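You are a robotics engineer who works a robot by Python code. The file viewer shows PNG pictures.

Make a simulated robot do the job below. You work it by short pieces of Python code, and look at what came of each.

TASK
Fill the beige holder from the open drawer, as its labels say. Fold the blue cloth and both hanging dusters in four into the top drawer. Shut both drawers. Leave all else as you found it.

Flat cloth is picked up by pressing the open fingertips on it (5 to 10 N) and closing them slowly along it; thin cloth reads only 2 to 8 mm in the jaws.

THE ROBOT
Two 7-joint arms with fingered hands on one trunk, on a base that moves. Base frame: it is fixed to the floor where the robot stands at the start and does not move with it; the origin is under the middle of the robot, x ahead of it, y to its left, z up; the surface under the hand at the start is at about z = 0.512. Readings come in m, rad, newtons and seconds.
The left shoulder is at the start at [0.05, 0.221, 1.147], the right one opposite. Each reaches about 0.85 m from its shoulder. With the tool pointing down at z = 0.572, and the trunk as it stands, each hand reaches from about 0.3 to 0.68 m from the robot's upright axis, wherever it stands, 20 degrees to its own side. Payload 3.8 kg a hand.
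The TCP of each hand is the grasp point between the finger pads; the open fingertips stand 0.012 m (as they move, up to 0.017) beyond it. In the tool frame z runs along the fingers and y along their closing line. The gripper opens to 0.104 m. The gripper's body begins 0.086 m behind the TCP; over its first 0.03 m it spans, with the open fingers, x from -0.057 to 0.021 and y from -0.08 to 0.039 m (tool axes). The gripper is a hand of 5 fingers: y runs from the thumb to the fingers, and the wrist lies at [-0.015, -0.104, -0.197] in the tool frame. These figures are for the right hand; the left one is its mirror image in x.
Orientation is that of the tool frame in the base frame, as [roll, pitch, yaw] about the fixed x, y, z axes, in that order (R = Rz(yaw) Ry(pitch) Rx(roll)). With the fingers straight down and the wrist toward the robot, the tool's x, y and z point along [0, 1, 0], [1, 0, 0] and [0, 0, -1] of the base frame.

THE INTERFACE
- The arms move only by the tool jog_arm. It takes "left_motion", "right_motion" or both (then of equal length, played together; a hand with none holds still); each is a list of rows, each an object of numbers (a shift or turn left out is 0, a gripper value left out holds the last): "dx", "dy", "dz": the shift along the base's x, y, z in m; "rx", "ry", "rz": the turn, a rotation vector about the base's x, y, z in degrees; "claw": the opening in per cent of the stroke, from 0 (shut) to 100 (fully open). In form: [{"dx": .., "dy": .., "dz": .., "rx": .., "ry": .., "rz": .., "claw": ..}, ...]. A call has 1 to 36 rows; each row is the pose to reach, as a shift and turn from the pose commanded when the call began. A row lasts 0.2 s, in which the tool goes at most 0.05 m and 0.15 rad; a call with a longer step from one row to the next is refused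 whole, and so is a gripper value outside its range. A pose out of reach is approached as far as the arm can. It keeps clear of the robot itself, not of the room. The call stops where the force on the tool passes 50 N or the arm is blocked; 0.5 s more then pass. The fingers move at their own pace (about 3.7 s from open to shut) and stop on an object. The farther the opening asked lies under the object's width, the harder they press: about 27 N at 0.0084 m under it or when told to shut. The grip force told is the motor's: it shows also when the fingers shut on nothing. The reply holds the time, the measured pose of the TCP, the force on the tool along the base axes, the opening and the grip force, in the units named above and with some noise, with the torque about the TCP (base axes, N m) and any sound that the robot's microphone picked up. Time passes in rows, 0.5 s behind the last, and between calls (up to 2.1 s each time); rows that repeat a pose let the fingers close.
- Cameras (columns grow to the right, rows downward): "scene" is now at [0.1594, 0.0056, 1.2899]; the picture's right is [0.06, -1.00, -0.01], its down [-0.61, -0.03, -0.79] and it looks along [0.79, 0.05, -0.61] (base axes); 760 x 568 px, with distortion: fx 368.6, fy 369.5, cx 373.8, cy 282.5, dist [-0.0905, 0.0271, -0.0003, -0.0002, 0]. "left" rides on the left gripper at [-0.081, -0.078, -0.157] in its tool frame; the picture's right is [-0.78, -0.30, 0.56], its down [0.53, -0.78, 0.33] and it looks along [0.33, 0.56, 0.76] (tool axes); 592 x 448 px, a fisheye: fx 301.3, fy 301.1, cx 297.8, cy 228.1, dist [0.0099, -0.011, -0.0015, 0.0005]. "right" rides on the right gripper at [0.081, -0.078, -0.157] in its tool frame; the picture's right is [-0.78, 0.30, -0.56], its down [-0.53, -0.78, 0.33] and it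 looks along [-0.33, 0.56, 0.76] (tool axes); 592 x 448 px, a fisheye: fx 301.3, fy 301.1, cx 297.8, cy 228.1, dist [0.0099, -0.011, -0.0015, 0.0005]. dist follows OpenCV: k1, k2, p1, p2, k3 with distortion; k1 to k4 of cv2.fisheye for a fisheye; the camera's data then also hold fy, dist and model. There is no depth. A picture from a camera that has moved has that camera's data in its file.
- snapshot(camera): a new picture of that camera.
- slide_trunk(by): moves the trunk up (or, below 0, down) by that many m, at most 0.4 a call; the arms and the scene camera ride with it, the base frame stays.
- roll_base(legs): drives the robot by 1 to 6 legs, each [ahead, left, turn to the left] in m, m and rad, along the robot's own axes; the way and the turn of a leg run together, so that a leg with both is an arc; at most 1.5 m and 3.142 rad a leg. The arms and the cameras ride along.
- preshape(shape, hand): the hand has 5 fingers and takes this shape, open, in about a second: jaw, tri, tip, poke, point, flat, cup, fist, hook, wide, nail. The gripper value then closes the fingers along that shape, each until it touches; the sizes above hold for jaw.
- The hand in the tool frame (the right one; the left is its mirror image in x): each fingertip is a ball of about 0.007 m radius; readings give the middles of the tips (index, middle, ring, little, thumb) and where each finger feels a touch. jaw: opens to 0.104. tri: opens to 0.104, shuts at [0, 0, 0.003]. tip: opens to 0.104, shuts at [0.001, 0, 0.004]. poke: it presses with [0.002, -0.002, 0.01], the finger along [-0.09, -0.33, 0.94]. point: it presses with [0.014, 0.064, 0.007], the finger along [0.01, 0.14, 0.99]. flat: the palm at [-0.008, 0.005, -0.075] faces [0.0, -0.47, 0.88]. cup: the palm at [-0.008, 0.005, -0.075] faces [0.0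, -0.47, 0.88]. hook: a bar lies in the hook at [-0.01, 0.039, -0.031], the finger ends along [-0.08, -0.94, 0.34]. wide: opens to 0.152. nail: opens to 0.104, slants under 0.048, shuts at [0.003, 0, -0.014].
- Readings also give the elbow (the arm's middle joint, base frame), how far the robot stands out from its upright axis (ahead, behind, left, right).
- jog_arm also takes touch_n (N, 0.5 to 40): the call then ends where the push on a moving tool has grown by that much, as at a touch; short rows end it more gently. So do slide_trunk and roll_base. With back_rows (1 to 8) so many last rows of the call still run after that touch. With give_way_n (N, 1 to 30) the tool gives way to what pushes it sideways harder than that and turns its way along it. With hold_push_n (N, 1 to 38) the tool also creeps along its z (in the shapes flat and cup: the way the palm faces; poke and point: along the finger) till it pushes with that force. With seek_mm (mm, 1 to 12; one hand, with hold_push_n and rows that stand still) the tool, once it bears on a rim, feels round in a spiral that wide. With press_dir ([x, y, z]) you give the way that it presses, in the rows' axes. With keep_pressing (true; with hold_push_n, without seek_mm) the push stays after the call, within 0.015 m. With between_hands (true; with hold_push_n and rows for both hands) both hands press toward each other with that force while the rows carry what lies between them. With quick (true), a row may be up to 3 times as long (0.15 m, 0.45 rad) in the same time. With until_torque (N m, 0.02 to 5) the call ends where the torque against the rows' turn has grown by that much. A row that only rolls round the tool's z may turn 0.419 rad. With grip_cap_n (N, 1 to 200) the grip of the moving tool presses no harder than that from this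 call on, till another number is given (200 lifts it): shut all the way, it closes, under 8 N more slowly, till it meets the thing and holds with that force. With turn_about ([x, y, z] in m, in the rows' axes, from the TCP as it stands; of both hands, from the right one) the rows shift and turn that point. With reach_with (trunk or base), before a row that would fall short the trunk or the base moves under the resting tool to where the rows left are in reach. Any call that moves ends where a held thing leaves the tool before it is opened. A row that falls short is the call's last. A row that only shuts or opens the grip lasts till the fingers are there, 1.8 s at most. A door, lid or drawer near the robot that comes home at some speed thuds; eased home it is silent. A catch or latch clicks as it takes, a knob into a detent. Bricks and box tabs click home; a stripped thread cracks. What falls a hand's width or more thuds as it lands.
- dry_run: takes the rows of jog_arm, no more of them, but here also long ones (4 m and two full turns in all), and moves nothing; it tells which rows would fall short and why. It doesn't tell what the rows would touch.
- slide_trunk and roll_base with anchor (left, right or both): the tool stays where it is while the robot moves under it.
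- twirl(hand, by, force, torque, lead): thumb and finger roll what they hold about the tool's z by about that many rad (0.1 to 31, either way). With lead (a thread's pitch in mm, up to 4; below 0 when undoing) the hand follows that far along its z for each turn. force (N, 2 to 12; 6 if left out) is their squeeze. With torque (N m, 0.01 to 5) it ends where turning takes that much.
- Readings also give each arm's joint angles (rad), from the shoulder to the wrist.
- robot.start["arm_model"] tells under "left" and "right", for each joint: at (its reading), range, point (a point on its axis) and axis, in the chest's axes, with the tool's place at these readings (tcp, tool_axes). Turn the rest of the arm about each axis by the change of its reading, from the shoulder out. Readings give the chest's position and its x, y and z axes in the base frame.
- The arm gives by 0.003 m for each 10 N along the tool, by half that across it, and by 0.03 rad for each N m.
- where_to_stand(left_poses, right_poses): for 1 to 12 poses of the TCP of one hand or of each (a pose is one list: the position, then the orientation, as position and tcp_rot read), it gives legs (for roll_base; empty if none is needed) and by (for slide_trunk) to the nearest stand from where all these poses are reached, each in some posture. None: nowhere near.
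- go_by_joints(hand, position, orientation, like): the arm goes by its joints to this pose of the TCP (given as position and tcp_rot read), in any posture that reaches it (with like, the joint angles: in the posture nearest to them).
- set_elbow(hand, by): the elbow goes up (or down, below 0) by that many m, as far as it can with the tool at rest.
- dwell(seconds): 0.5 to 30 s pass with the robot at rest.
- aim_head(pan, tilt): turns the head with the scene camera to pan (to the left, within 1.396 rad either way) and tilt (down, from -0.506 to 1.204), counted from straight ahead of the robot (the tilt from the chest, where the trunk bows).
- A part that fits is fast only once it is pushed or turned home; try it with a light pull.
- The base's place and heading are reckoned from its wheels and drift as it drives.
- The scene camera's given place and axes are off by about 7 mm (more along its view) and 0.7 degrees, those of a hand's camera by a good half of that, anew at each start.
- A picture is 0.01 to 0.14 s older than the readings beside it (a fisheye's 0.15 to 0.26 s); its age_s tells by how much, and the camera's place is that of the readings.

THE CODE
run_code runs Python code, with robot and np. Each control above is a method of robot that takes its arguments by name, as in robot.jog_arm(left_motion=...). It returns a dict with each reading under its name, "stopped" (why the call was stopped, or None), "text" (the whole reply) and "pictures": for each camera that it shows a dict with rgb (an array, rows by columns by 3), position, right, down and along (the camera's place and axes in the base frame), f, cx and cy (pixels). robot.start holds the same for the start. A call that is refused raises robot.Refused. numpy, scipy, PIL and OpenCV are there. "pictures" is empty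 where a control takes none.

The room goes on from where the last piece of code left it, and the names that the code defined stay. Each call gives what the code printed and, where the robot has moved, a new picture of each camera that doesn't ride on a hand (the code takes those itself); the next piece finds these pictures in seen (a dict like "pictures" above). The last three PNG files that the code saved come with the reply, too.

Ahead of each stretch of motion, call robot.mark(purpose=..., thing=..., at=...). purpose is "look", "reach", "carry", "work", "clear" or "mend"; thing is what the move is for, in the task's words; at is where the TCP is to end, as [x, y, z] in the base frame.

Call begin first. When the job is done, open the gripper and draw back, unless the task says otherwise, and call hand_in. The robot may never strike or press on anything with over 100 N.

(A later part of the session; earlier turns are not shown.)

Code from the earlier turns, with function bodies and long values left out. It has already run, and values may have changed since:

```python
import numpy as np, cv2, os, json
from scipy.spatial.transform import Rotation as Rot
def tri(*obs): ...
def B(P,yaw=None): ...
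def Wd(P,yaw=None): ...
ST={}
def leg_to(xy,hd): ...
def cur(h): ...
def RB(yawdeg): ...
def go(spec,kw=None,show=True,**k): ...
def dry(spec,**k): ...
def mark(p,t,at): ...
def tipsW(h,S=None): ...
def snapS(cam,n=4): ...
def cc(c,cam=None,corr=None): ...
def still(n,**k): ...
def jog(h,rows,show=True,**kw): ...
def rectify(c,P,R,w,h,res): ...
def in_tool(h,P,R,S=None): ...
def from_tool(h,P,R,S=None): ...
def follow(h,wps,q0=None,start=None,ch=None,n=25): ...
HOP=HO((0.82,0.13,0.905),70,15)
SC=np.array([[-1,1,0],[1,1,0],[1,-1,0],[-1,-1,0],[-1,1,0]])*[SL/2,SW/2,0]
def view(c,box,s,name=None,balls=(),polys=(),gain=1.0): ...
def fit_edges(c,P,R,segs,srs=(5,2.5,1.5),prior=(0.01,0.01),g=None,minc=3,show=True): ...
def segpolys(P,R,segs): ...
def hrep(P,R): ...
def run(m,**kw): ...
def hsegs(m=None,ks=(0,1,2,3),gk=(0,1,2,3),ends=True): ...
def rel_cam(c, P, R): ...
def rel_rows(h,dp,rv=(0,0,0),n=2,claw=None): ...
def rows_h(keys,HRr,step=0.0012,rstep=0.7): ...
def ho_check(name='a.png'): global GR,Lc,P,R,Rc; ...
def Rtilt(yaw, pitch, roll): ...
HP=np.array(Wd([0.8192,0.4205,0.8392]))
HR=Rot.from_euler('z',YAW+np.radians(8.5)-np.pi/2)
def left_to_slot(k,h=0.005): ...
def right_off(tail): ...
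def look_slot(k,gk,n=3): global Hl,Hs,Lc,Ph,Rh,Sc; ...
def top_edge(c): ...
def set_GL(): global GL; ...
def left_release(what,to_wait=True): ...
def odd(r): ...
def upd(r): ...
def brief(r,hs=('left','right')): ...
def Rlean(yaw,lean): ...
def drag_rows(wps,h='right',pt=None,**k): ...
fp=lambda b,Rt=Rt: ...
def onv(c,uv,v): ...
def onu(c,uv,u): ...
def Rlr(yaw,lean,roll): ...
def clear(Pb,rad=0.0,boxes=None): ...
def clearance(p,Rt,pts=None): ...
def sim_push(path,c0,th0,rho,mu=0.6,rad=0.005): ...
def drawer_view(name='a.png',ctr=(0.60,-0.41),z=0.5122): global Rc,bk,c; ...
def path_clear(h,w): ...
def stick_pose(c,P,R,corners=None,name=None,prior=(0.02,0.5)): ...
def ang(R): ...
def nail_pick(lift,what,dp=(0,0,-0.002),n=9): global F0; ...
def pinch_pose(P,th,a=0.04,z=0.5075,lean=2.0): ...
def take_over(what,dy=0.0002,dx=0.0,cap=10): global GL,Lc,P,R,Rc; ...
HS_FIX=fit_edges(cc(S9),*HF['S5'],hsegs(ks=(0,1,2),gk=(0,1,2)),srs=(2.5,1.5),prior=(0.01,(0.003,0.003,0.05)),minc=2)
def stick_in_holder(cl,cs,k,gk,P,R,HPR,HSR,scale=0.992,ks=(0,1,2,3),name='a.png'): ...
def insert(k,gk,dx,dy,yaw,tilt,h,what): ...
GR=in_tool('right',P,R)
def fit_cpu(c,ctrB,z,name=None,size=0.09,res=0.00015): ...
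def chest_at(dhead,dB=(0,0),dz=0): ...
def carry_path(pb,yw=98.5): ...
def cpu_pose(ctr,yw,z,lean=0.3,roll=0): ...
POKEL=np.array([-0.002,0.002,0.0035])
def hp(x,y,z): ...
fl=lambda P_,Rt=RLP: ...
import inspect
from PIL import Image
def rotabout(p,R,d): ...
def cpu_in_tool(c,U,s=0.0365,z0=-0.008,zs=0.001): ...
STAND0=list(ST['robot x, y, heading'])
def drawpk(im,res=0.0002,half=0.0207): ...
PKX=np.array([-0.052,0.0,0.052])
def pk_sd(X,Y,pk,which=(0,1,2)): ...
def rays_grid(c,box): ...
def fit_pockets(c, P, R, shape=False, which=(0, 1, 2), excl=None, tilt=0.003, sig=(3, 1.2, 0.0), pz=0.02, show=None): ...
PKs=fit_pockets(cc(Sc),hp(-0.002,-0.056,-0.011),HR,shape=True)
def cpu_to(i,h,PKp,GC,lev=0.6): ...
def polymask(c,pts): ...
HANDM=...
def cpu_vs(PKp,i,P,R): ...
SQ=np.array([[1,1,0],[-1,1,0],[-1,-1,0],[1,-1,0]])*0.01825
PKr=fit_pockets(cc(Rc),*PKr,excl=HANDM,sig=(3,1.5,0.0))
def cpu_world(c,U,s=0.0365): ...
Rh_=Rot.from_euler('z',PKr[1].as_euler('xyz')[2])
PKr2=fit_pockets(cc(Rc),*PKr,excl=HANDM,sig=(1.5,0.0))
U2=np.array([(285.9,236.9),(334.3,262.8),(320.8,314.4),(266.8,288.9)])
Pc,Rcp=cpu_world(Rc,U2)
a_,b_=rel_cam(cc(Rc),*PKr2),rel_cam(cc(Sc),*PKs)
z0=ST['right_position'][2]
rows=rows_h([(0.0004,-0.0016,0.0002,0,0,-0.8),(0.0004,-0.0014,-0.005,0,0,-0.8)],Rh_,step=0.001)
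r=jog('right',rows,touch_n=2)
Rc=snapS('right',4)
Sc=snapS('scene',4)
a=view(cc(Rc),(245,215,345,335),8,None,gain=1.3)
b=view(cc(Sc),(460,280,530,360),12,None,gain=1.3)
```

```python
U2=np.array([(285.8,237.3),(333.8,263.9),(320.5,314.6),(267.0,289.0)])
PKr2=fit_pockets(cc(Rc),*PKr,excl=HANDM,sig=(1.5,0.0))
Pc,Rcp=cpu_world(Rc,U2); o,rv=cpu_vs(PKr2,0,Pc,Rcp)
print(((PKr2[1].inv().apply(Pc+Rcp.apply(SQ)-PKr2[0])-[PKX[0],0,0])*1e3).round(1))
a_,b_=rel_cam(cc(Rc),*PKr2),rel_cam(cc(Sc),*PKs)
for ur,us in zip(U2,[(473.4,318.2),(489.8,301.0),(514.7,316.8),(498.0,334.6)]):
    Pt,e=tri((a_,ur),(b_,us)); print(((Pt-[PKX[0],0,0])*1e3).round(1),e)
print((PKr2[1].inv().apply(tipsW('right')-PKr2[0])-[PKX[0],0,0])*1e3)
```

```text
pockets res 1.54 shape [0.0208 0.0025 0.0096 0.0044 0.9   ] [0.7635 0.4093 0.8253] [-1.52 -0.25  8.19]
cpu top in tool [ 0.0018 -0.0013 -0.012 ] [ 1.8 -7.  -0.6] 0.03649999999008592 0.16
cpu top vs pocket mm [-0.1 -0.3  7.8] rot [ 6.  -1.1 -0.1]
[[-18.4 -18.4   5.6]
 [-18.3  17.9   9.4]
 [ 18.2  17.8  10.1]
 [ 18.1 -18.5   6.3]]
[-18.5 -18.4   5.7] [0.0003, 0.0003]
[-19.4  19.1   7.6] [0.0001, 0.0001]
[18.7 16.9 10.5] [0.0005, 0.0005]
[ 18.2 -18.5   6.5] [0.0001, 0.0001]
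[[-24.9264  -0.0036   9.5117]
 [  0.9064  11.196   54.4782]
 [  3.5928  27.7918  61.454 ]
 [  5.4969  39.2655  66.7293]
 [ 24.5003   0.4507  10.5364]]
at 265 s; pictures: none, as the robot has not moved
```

```python
HRr=Rot.from_euler('z',PKr2[1].as_euler('xyz')[2]); HPr=PKr2[0]+HRr.apply([0,0.052,0.011])
hpr=lambda x,y,z: HPr+HRr.apply([x,y,z])
p0,R0=cur('right'); pS=hpr(0.096,0.037,0.03); RS=Rlean(8.3,0.5)
w=[(p0+[0,0,0.03],R0),(hpr(-0.02,-0.045,0.055),RB(80)),(hpr(0.08,0.02,0.055),RB(20)),(pS,RS)]
print(follow('right',w)[:4]); dry({'right':w})
mark("clear","processor",p0+[0,0,0.03])
r=jog('right',still(1,claw=40)); print(r['right_fingertips'])
Rc=snapS('right',4); Sc=snapS('scene',4)
a=view(cc(Rc),(245,215,345,335),8,None,gain=1.3); b=view(cc(Sc),(460,280,530,360),12,None,gain=1.3); Image.fromarray(np.hstack([a,b])).save('a.png')
```

```text
(array([-0.5218,  2.3041,  0.5556,  2.2835,  1.1158, -1.2208,  2.0438]), np.float64(0.0001488300616663423), np.float64(0.13017510171125846), np.float64(1.1897691175374043))
14 rows: every row is in reach
right fingertips at the last pose, as now bent (base frame): [[0.809, 0.494, 0.881], [0.788, 0.475, 0.926], [0.791, 0.459, 0.932], [0.793, 0.447, 0.937], [0.763, 0.477, 0.881]]
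t 266.4 stopped: None
  right B [0.7565 0.4617 0.8209] F [-0.2, 0.1, 0.0] [0.02, 0.15, 0.56] w 0.0412 gf 0.1 elb [0.84 0.08 1.19] q [-0.85  2.43  0.74  1.99  1.64 -0.34  0.26] touch None
[[0.0009, 0.0268, -0.0141], [-0.0091, -0.0032, -0.0493], [-0.0253, -0.0079, -0.0589], [-0.0367, -0.0073, -0.0651], [0.0009, -0.0294, -0.0148]]
at 266 s; pictures: scene, a.png
```

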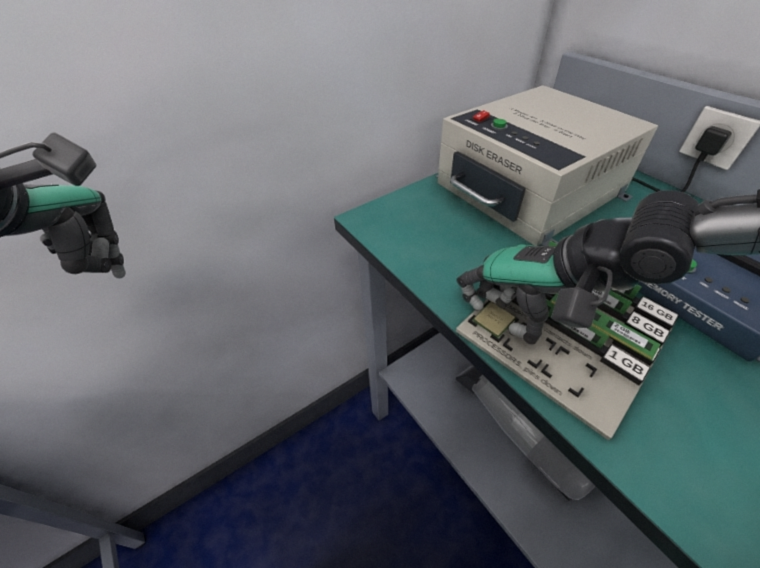

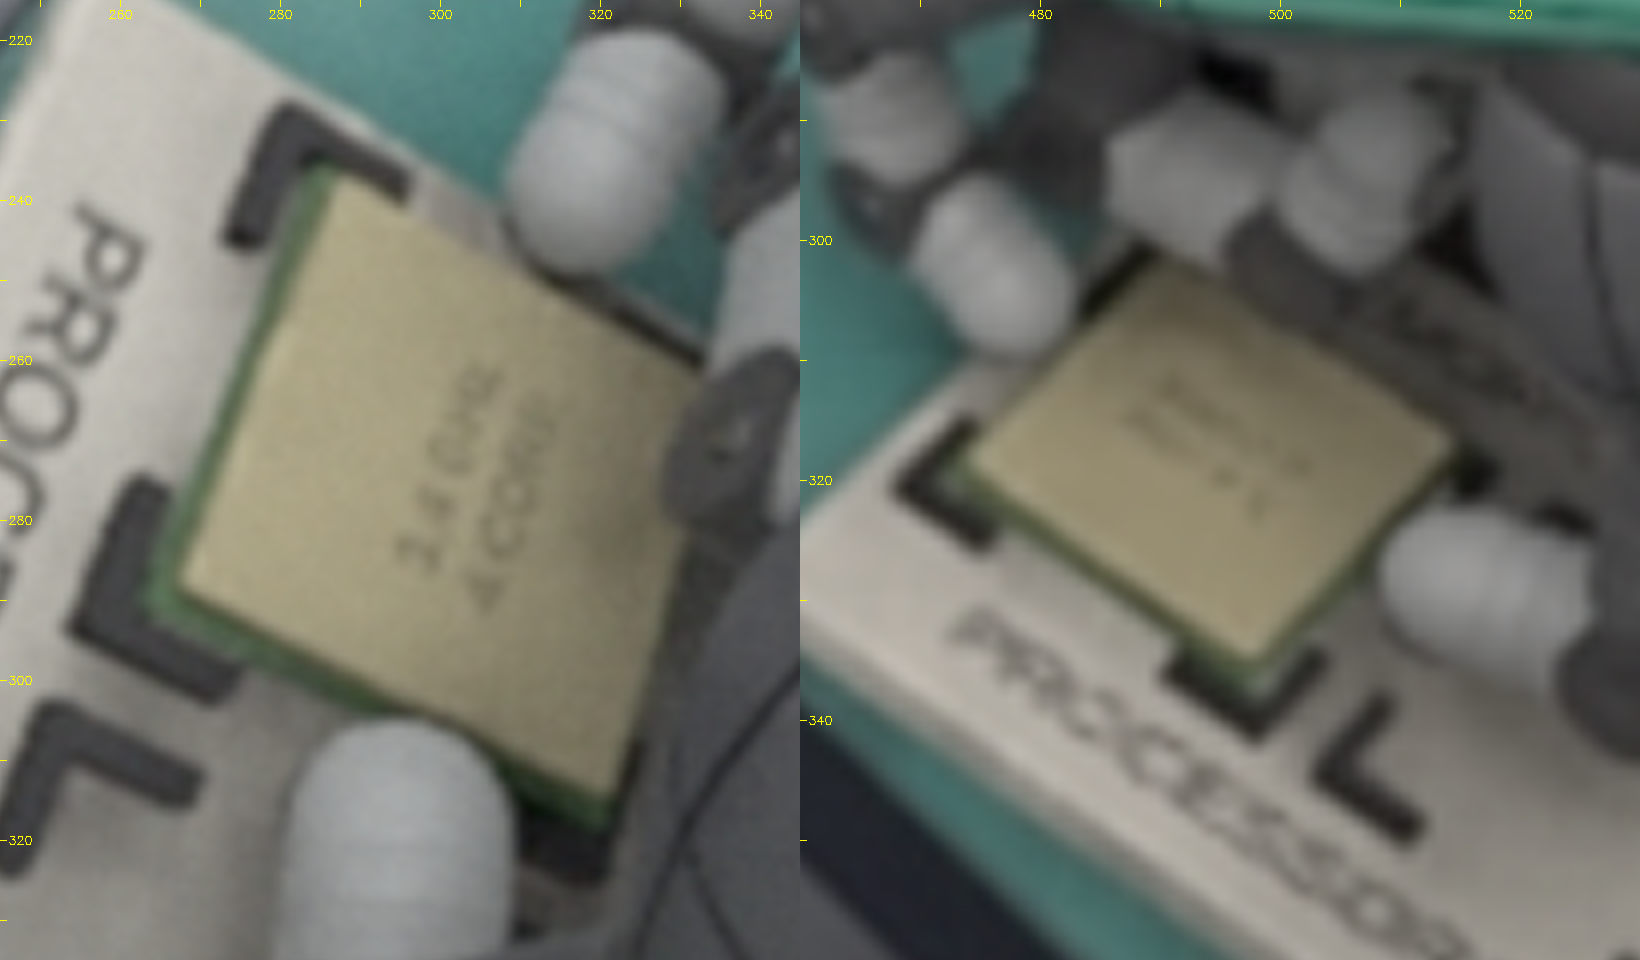

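```python
p0,R0=cur('right')
w=[(p0+[0,0,0.03],R0),(hpr(-0.02,-0.045,0.055),RB(80)),(hpr(0.08,0.02,0.055),RB(20)),(pS,RS)]
mark("reach","2 GB memory stick",hpr(0.096,0.037,-0.004))
r=go({'right':w})
Rc=snapS('right',5); Sc=snapS('scene',6)
Image.fromarray(np.uint8(Rc['rgb'])).resize((1184,896),Image.LANCZOS).save('r.png')
b=view(cc(Sc),(455,285,545,365),12,'b.png',gain=1.3)
```

```text
t 269.7 stopped: None
  right B [0.8652 0.3269 0.866 ] F [0.2, 1.2, 0.7]  w 0.0412 gf 0.0 elb [0.83 0.01 1.21] q [-0.58  2.24  0.63  2.29  1.09 -1.28  2.01] touch None
at 270 s; pictures: scene, r.png, b.png
```

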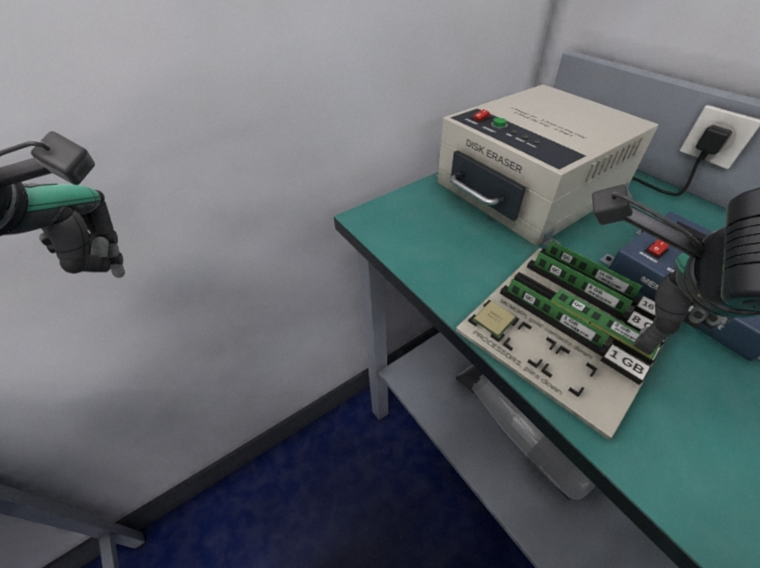

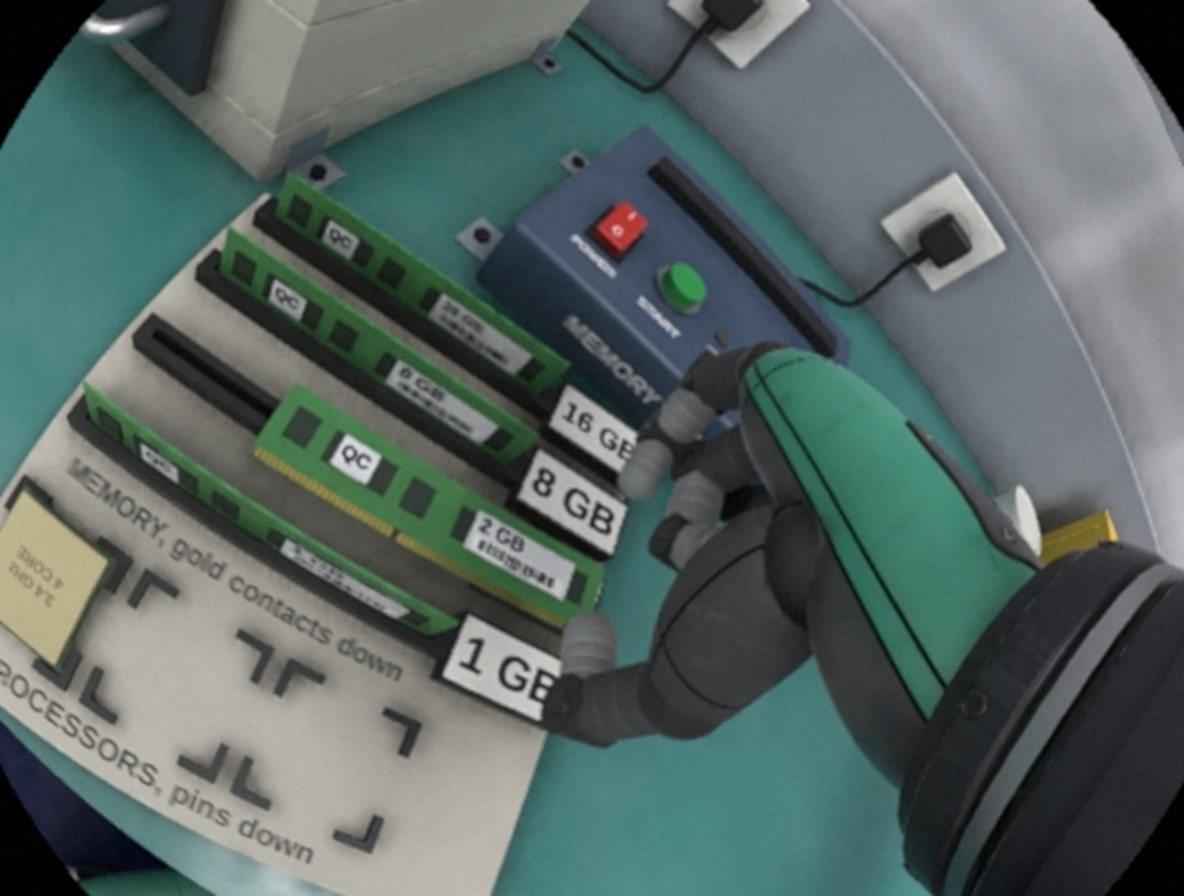

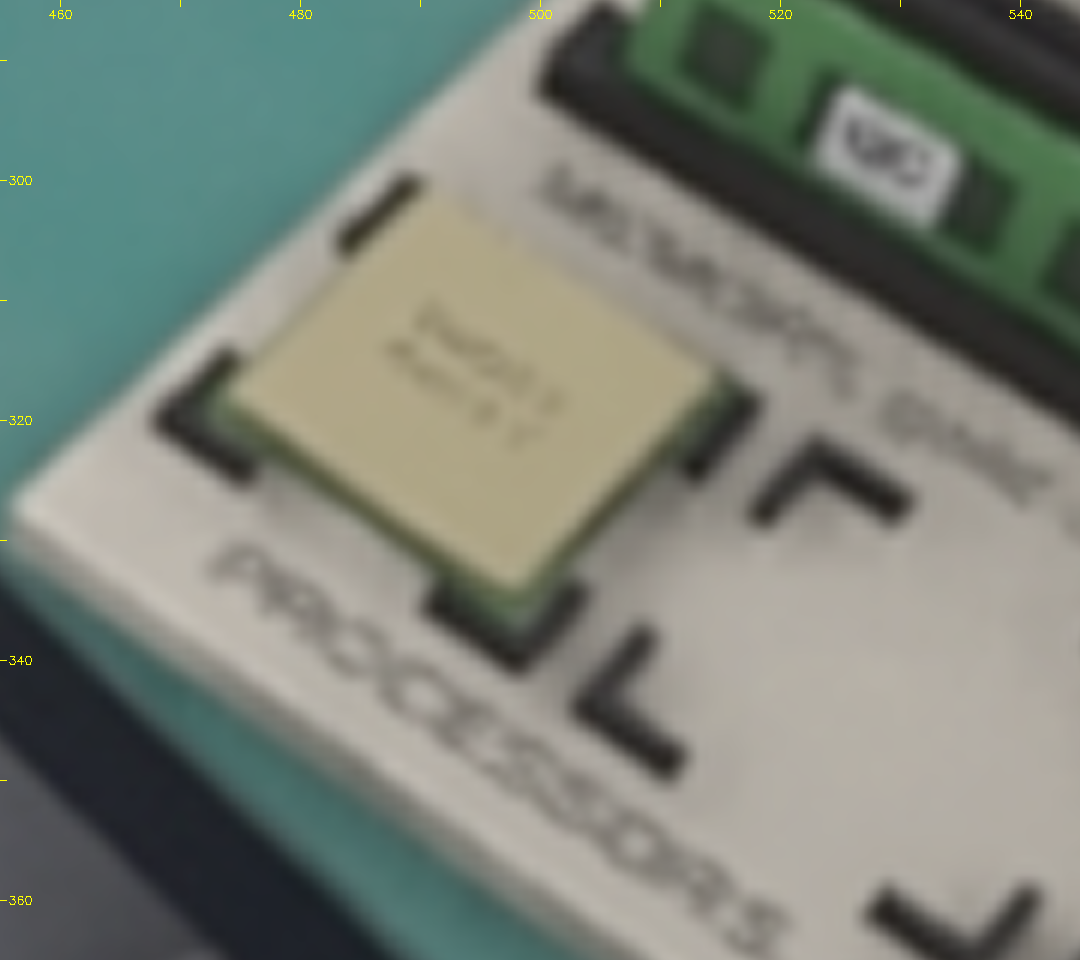

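```python
c=cc(Rc)
PKr3=fit_pockets(c,*PKr2,which=(1,2),shape=True,excl=None,sig=(4,1.5,0.0))
im=rectify(c,PKr3[0]+PKr3[1].apply([-0.03,0,0.004]),PKr3[1],0.12,0.07,0.0001)
PKs3=fit_pockets(cc(Sc),*PKs,which=(1,2),shape=True,sig=(1.5,0.0))
im2=rectify(cc(Sc),PKs3[0]+PKs3[1].apply([-0.03,0,0.004]),PKs3[1],0.12,0.07,0.0001)
Image.fromarray(np.vstack([im,im2])).save('a.png')
view(c,(0,230,100,360),8,'b.png',gain=1.2)
```

```text
pockets res 1.23 shape [0.0202 0.0036 0.0093 0.0047 2.45  ] [0.7645 0.4086 0.8253] [-0.98  0.33  8.38]
pockets res 1.07 shape [0.0206 0.0028 0.0094 0.0031 0.7832] [0.7553 0.411  0.8386] [-0.69 -0.13  9.42]
at 270 s; pictures: a.png, b.png
```

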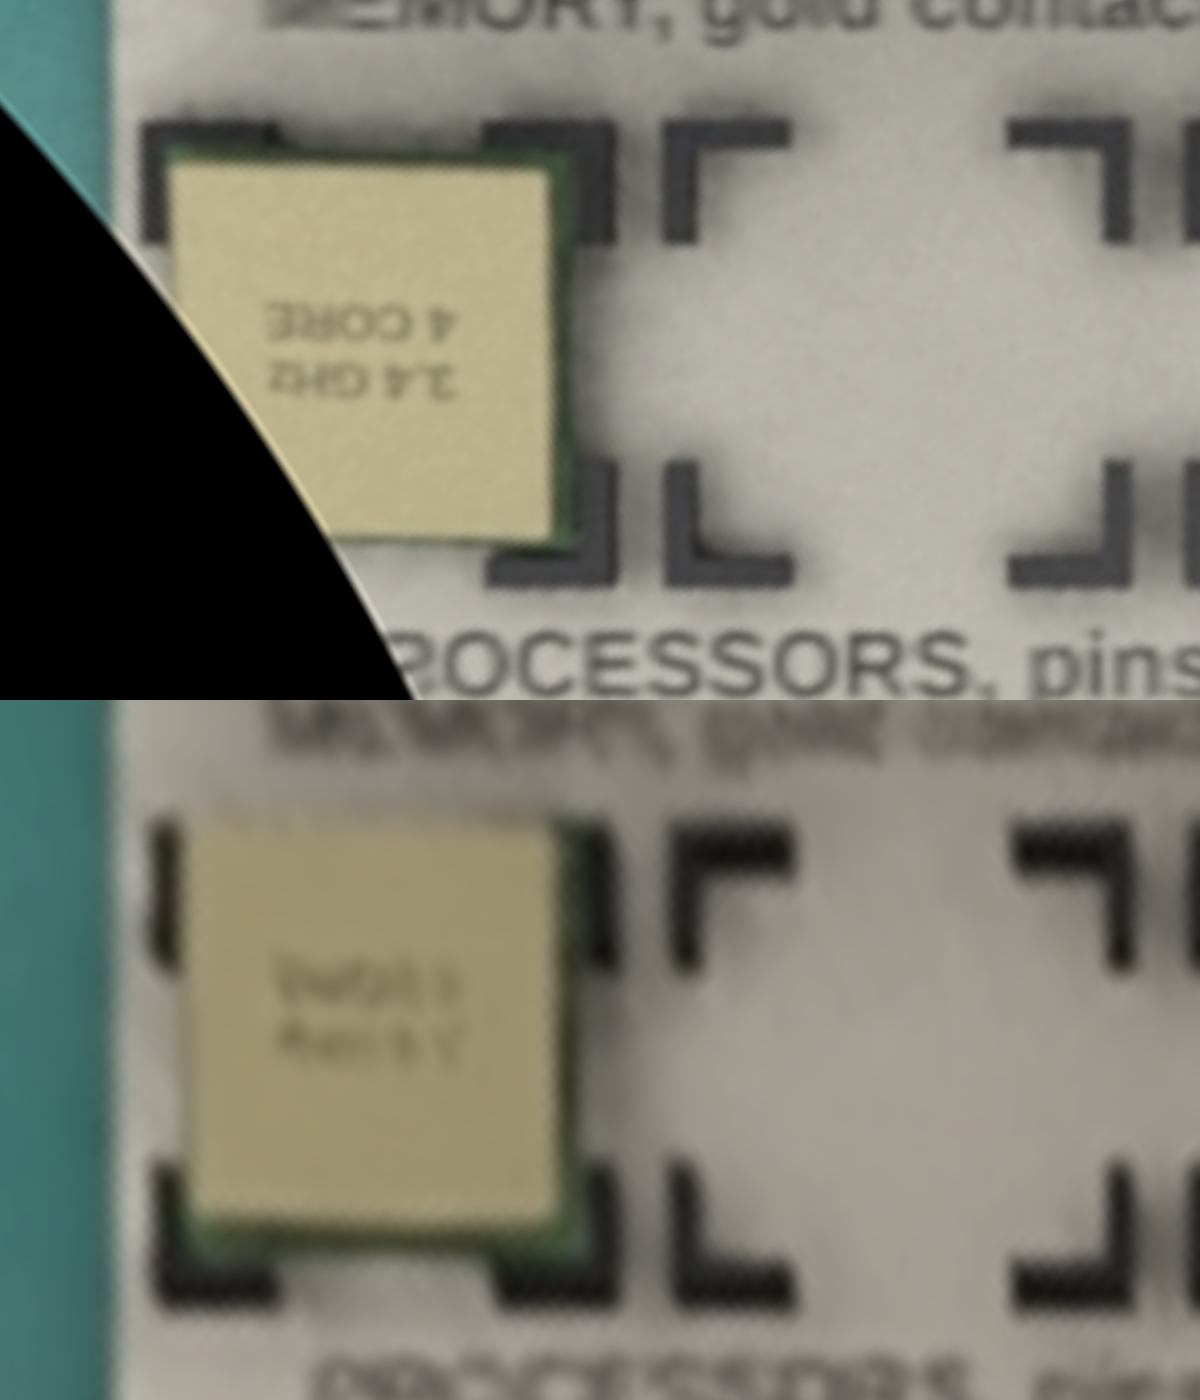

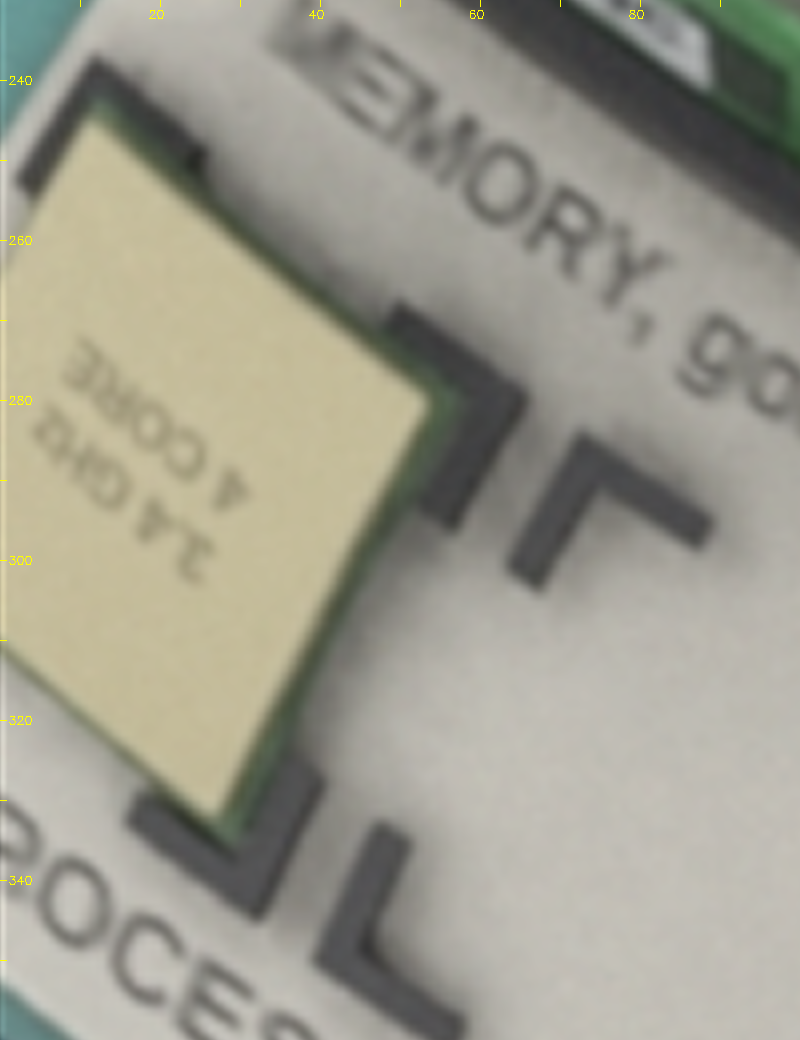

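```python
Hr=fit_edges(cc(Rc),HPr,HRr,hsegs(ks=(0,2),gk=()),srs=(6,3,1.5),prior=(0.01,(0.003,0.003,0.01))); hrep(*Hr); hrep(HPr,HRr)
P,R=stick_pose(cc(Rc),Hr[0]+Hr[1].apply([0.054,0.037,0.002]),Hr[1],prior=(0.02,0.3))
print('stick in holder',Hr[1].inv().apply(P-Hr[0]),np.degrees((Hr[1].inv()*R).as_rotvec()).round(1),B(P))
view(cc(Rc),(110,170,350,370),4,'a.png',tipsW('right')[[0,4]],[P+R.apply(SC)]+segpolys(*Hr,hsegs(gk=())),1.2)
```

```text
edges 51 res 0.09 [0.8155 0.4158 0.8325] [0.   0.05 8.58]
[0.8149 0.4167 0.8363] [0.   0.   8.19]
pts 24 res 0.09
stick in holder [0.0514 0.0357 0.0025] [ 0.1 -0.2  1.1] [0.8585 0.3703 0.835 ]
at 270 s; pictures: a.png
```

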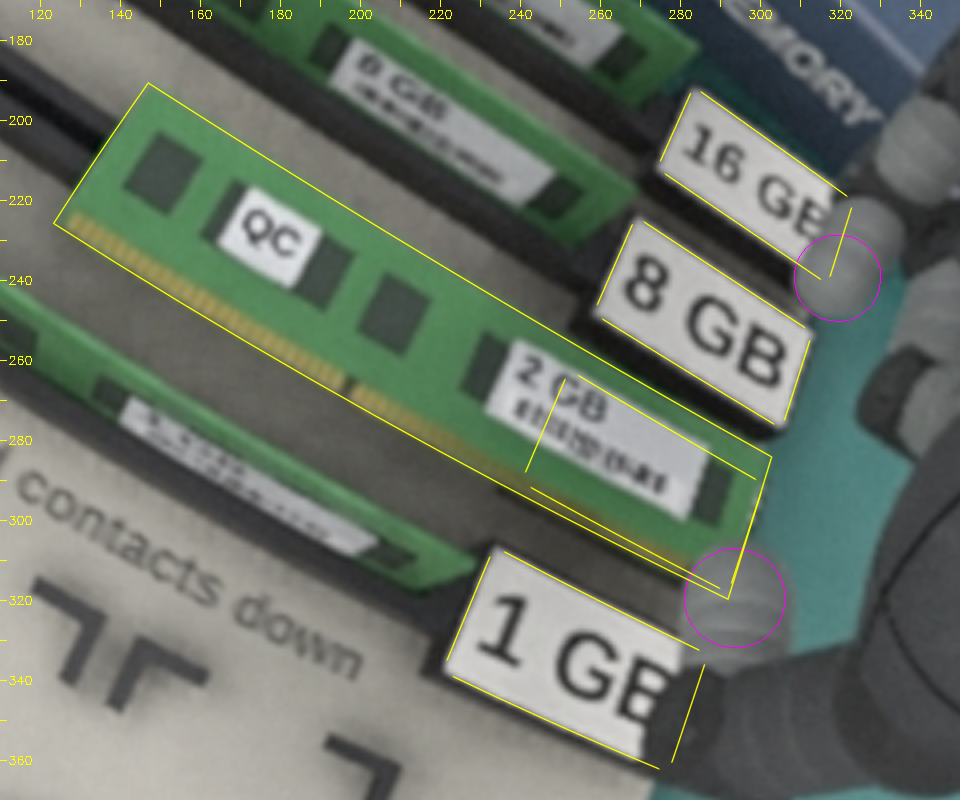

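```python
th=ang(R); print(th)
pp,Rp=pinch_pose(P,th,a=0.042,z=0.8275,lean=0.3); print(B(pp))
mark("reach","2 GB memory stick",pp)
r=go({'right':[(pp+[0,0,0.010],Rp),(pp,Rp)]},vp=0.012,kw=dict(touch_n=2.5))
Rc=snapS('right',4); P,R=stick_pose(cc(Rc),P,R,prior=(0.02,0.3)); g=in_tool('right',P,R); print(g[0],np.degrees((g[1]*GR[1].inv()).as_rotvec()),r['right_fingertips'])
view(cc(Rc),(170,160,370,360),4,'a.png',tipsW('right')[[0,4]],[P+R.apply(SC)],1.2)
```

```text
-80.35177345468279
[0.8667 0.329  0.8275]
t 271.7 stopped: None
  right B [0.867  0.3293 0.8275] F [0.1, 0.0, 0.2]  w 0.0412 gf 0.0 elb [0.83 0.03 1.2 ] q [-0.68  2.27  0.6   2.26  0.98 -1.23  2.08] touch None
pts 24 res 0.09
[ 0.0417 -0.0021 -0.0054] [-0.2736 -3.7932 -2.2002] [[0.0009, 0.0268, -0.0141], [-0.0088, -0.0028, -0.047], [-0.0248, -0.0067, -0.055], [-0.0375, -0.0082, -0.0616], [0.0009, -0.0294, -0.0148]]
at 272 s; pictures: scene, a.png
```

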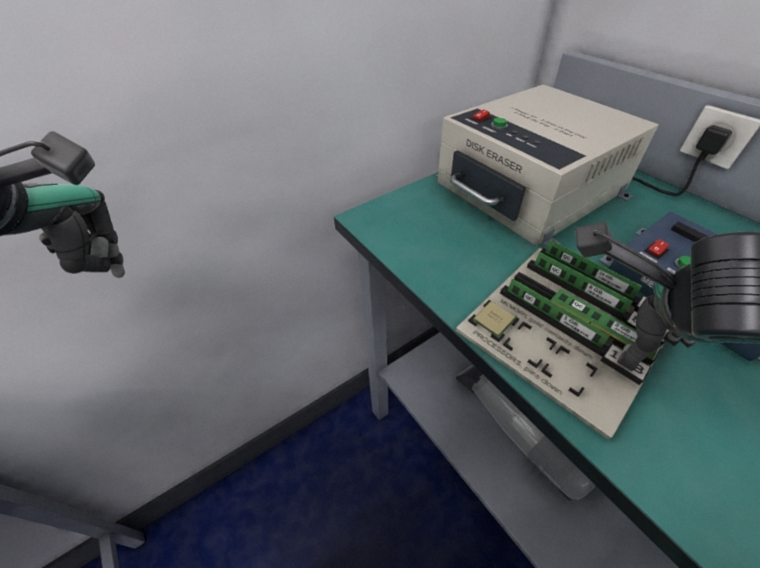

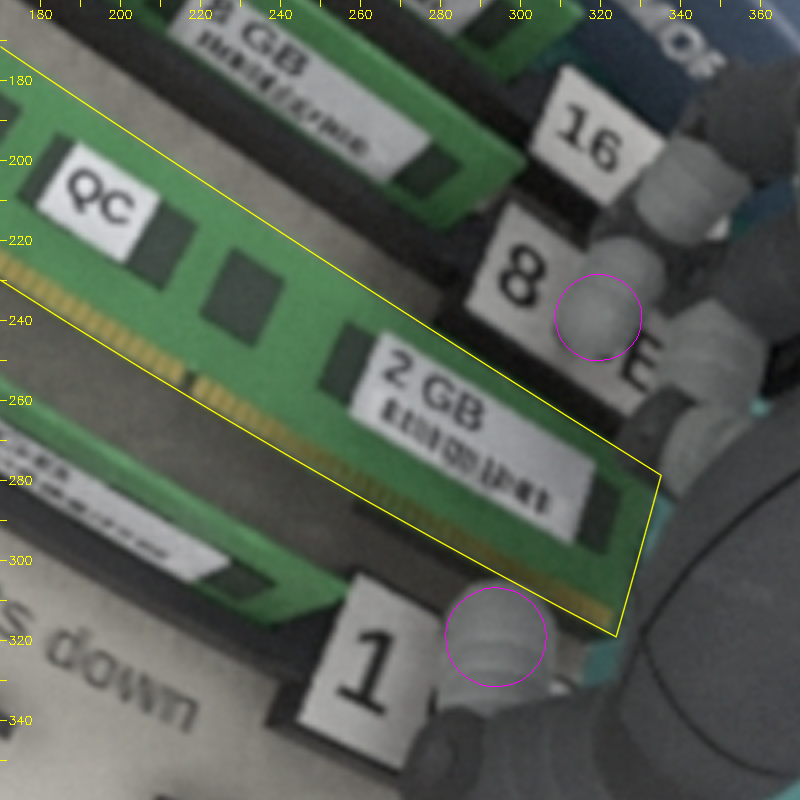

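```python
r=jog('right',rel_rows('right',[0,0,-0.0032],n=2),touch_n=2.5)
r=jog('right',still(1,claw=0),grip_cap_n=5); print(r['right_fingertips'])
Rc=snapS('right',4); P,R=stick_pose(cc(Rc),P,R,prior=(0.02,0.3)); g=in_tool('right',P,R); print(g[0],np.degrees((g[1]*GR[1].inv()).as_rotvec()))
view(cc(Rc),(170,160,370,360),4,'a.png',tipsW('right')[[0,4]],[P+R.apply(SC)],1.2)
```

```text
!! stopped in row 2 (right hand): the force on the tool changed by as much as was asked; the commanded pose now lies on the row's line, as far along as the tool got
t 272.8 stopped: stopped in row 2 (right hand): the force on the tool changed by as much as was asked; the 
  right B [0.8669 0.3296 0.8266] F [0.2, -0.4, 0.5]  w 0.0421 gf 0.0 elb [0.83 0.03 1.2 ] q [-0.69  2.28  0.6   2.26  0.98 -1.23  2.08] touch [None, None, None, None, [-0.0012, -0.0267, -0.0071]]
t 274.4 stopped: None
  right B [0.8667 0.3296 0.8268] F [-0.5, -0.2, 1.2] [-0.11, -0.14, 0.6] w 0.0231 gf 5.4 elb [0.83 0.03 1.2 ] q [-0.69  2.28  0.6   2.26  0.98 -1.23  2.08] touch [[-0.0006, 0.0145, -0.0079], None, None, None, [0.0037, -0.0162, -0.0089]]
[[0.0035, 0.0187, -0.0126], [-0.0096, -0.0042, -0.0507], [-0.0246, -0.0077, -0.0589], [-0.0364, -0.0076, -0.0645], [0.0034, -0.0207, -0.0147]]
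pts 24 res 0.12
[ 0.0416 -0.0006 -0.0081] [ 0.0159 -3.8704 -0.2484]
at 274 s; pictures: scene, a.png
```

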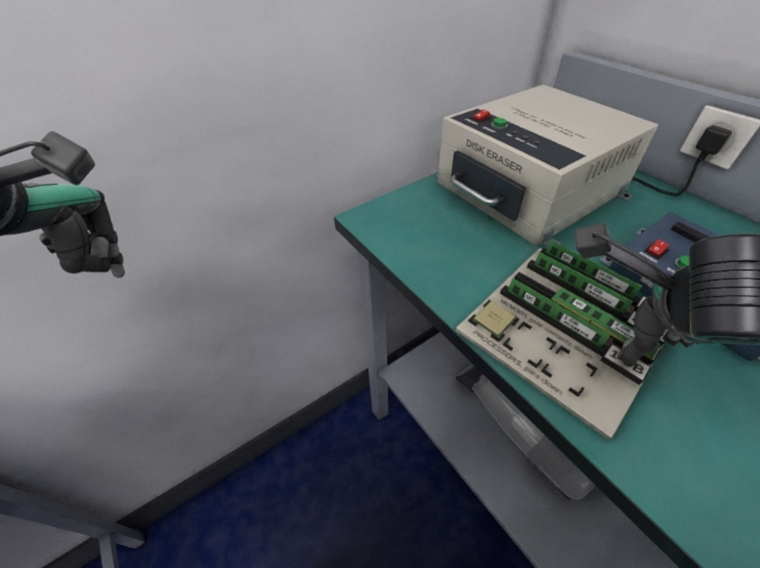

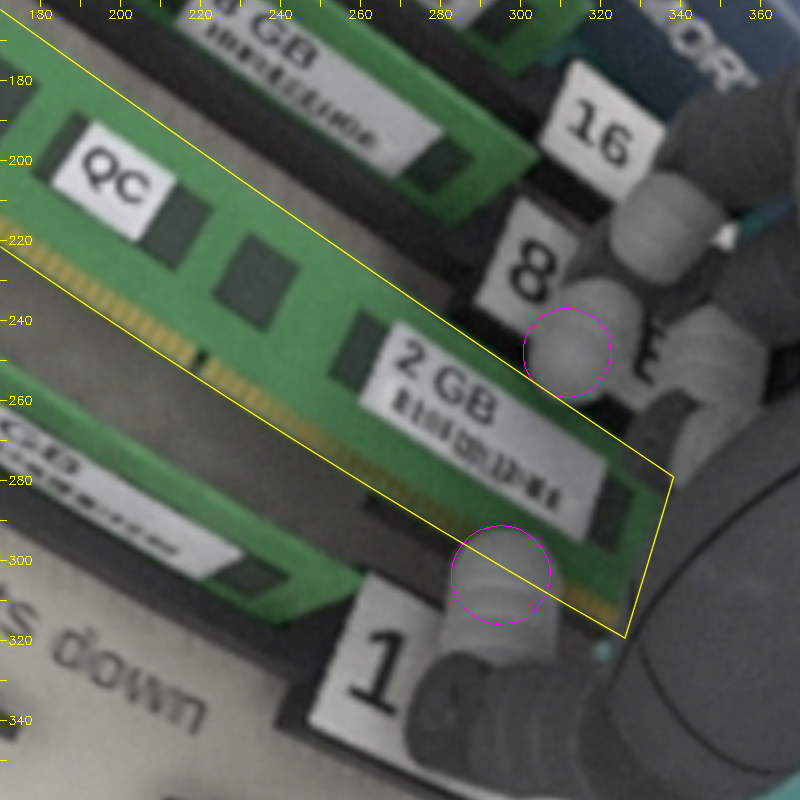

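```python
mark("carry","2 GB memory stick to the other hand",HOP[0])
rows=[dict(dz=z) for z in (0.002,0.005,0.009,0.015,0.023,0.033,0.045,0.058,0.070,0.078,0.082)]
r=jog('right',rows); print(r['right_fingertips'])
Rc=snapS('right',4); P,R=stick_pose(cc(Rc),*from_tool('right',*g),prior=(0.02,0.3)); g=in_tool('right',P,R); print(g[0],np.degrees((g[1]*GR[1].inv()).as_rotvec()))
view(cc(Rc),(100,140,370,360),4,'a.png',tipsW('right')[[0,4]],[P+R.apply(SC)],1.2)
```

```text
t 277.0 stopped: None
  right B [0.8667 0.3297 0.9085] F [0.1, 0.0, -0.2]  w 0.0218 gf 4.9 elb [ 0.82 -0.01  1.22] q [-0.48  2.21  0.67  2.28  1.2  -1.32  1.9 ] touch [[-0.0007, 0.0137, -0.0066], None, None, None, [0.0029, -0.0159, -0.0079]]
[[0.0035, 0.0187, -0.0126], [-0.0089, -0.0033, -0.0571], [-0.0248, -0.0053, -0.0637], [-0.0364, -0.0074, -0.0686], [0.0015, -0.0208, -0.0138]]
pts 24 res 0.11
[ 0.041  -0.0008 -0.0096] [-0.6903 -0.8135 -1.0385]
at 277 s; pictures: scene, a.png
```

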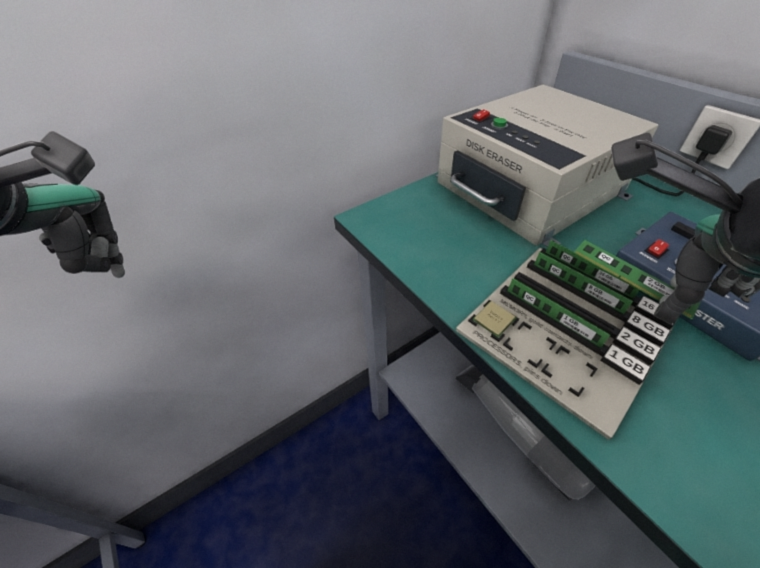

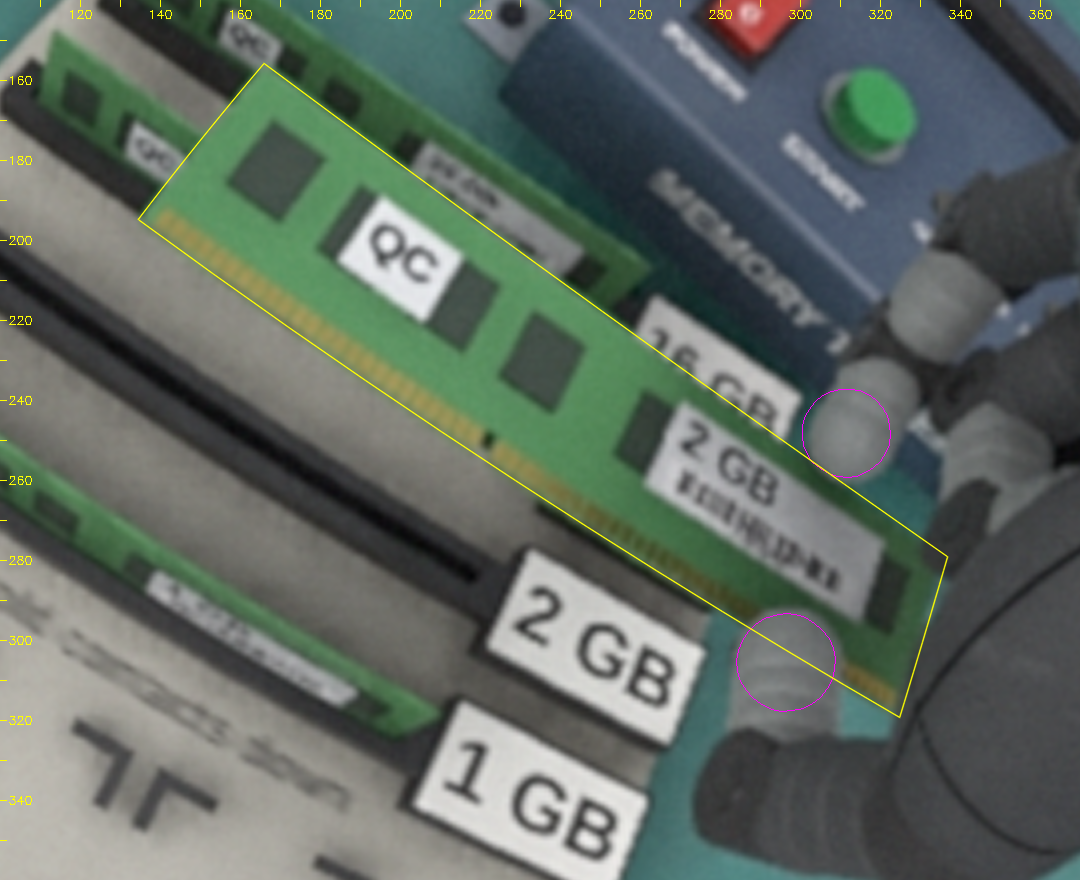

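```python
GR=g
leg=leg_to(STAND0[:2],STAND0[2]); print(leg)
r=upd(robot.roll_base(legs=[leg])); brief(r); print(r['robot x, y, heading'],STAND0)
Lc=snapS('left',5); Image.fromarray(np.uint8(Lc['rgb'])).resize((1184,896),Image.LANCZOS).save('l.png')
```

```text
[-0.0015185890080168546, -0.00818020058283852, -0.7709999999999999]
t 279.4 stopped: None
  left B [0.7753 0.5393 0.9386] F [0.3, -0.1, -0.1]  w 0.0 gf 0.2 elb [0.38 0.66 1.16] q [ 1.14  1.93 -0.86  2.4   1.25 -1.11  1.03] touch None
  right B [ 0.8357 -0.0815  0.9083] F [0.0, -0.1, -0.2]  w 0.0218 gf 5.1 elb [ 0.56 -0.28  1.22] q [-0.48  2.21  0.67  2.28  1.2  -1.31  1.9 ] touch [[-0.0016, 0.0131, -0.007], None, None, None, [0.0032, -0.0161, -0.0083]]
[0.3211, 0.2256, 0.187] [0.3203, 0.2297, 0.19]
at 279 s; pictures: scene, l.png
```

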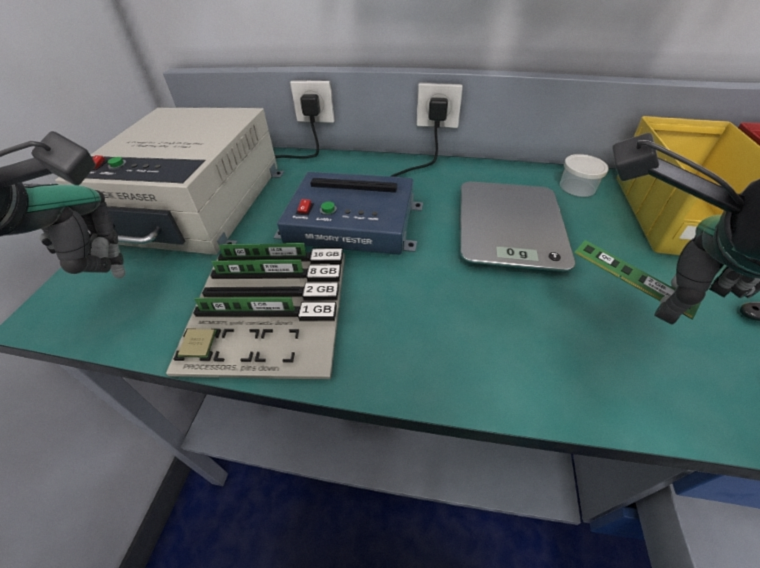

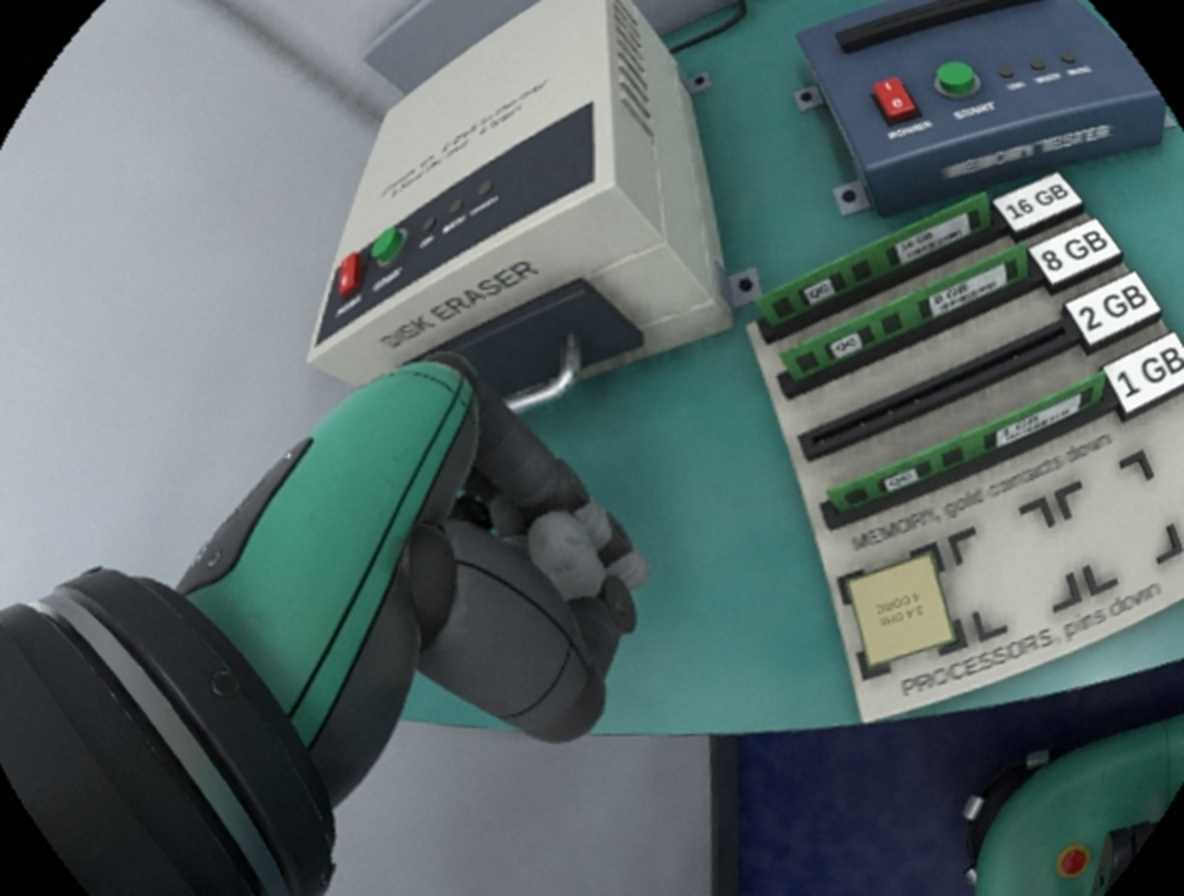

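```python
cl=cc(Lc)
PKl=fit_pockets(cl,hp(0,-0.052,-0.011),HR,which=(1,2),sig=(5,2,0.0))
Hl=fit_edges(cl,PKl[0]+HR.apply([0,0.052,0.009]),HR,hsegs(gk=(1,)),srs=(6,3,1.5),prior=(0.01,(0.003,0.003,0.01))); hrep(*Hl); hrep(HP,HR)
Sc=snapS('scene',6); Hs0=fit_edges(cc(Sc),HS_FIX[0]+Wd([0,0.004,0]),HS_FIX[1],hsegs(gk=(1,)),srs=(5,2.5,1.5),prior=(0.01,(0.002,0.002,0.01)),minc=2); hrep(*Hs0); hrep(*HS_FIX)
im=rectify(cl,PKl[0]+PKl[1].apply([-0.03,0,0.004]),PKl[1],0.12,0.07,0.0001); Image.fromarray(im).save('a.png')
view(cc(Sc),(150,230,360,390),5,'b.png',polys=segpolys(*Hs0,hsegs(gk=(1,))))
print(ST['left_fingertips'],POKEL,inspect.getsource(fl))
```

```text
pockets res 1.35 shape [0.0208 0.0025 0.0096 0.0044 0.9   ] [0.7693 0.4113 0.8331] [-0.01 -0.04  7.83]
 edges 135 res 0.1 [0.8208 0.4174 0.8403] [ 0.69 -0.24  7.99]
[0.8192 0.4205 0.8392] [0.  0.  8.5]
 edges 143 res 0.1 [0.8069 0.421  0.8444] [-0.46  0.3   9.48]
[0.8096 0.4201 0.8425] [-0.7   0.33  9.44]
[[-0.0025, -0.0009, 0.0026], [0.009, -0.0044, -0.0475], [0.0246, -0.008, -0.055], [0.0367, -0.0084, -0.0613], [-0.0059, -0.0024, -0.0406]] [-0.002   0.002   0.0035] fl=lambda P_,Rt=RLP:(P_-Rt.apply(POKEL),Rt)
at 279 s; pictures: a.png, b.png
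```

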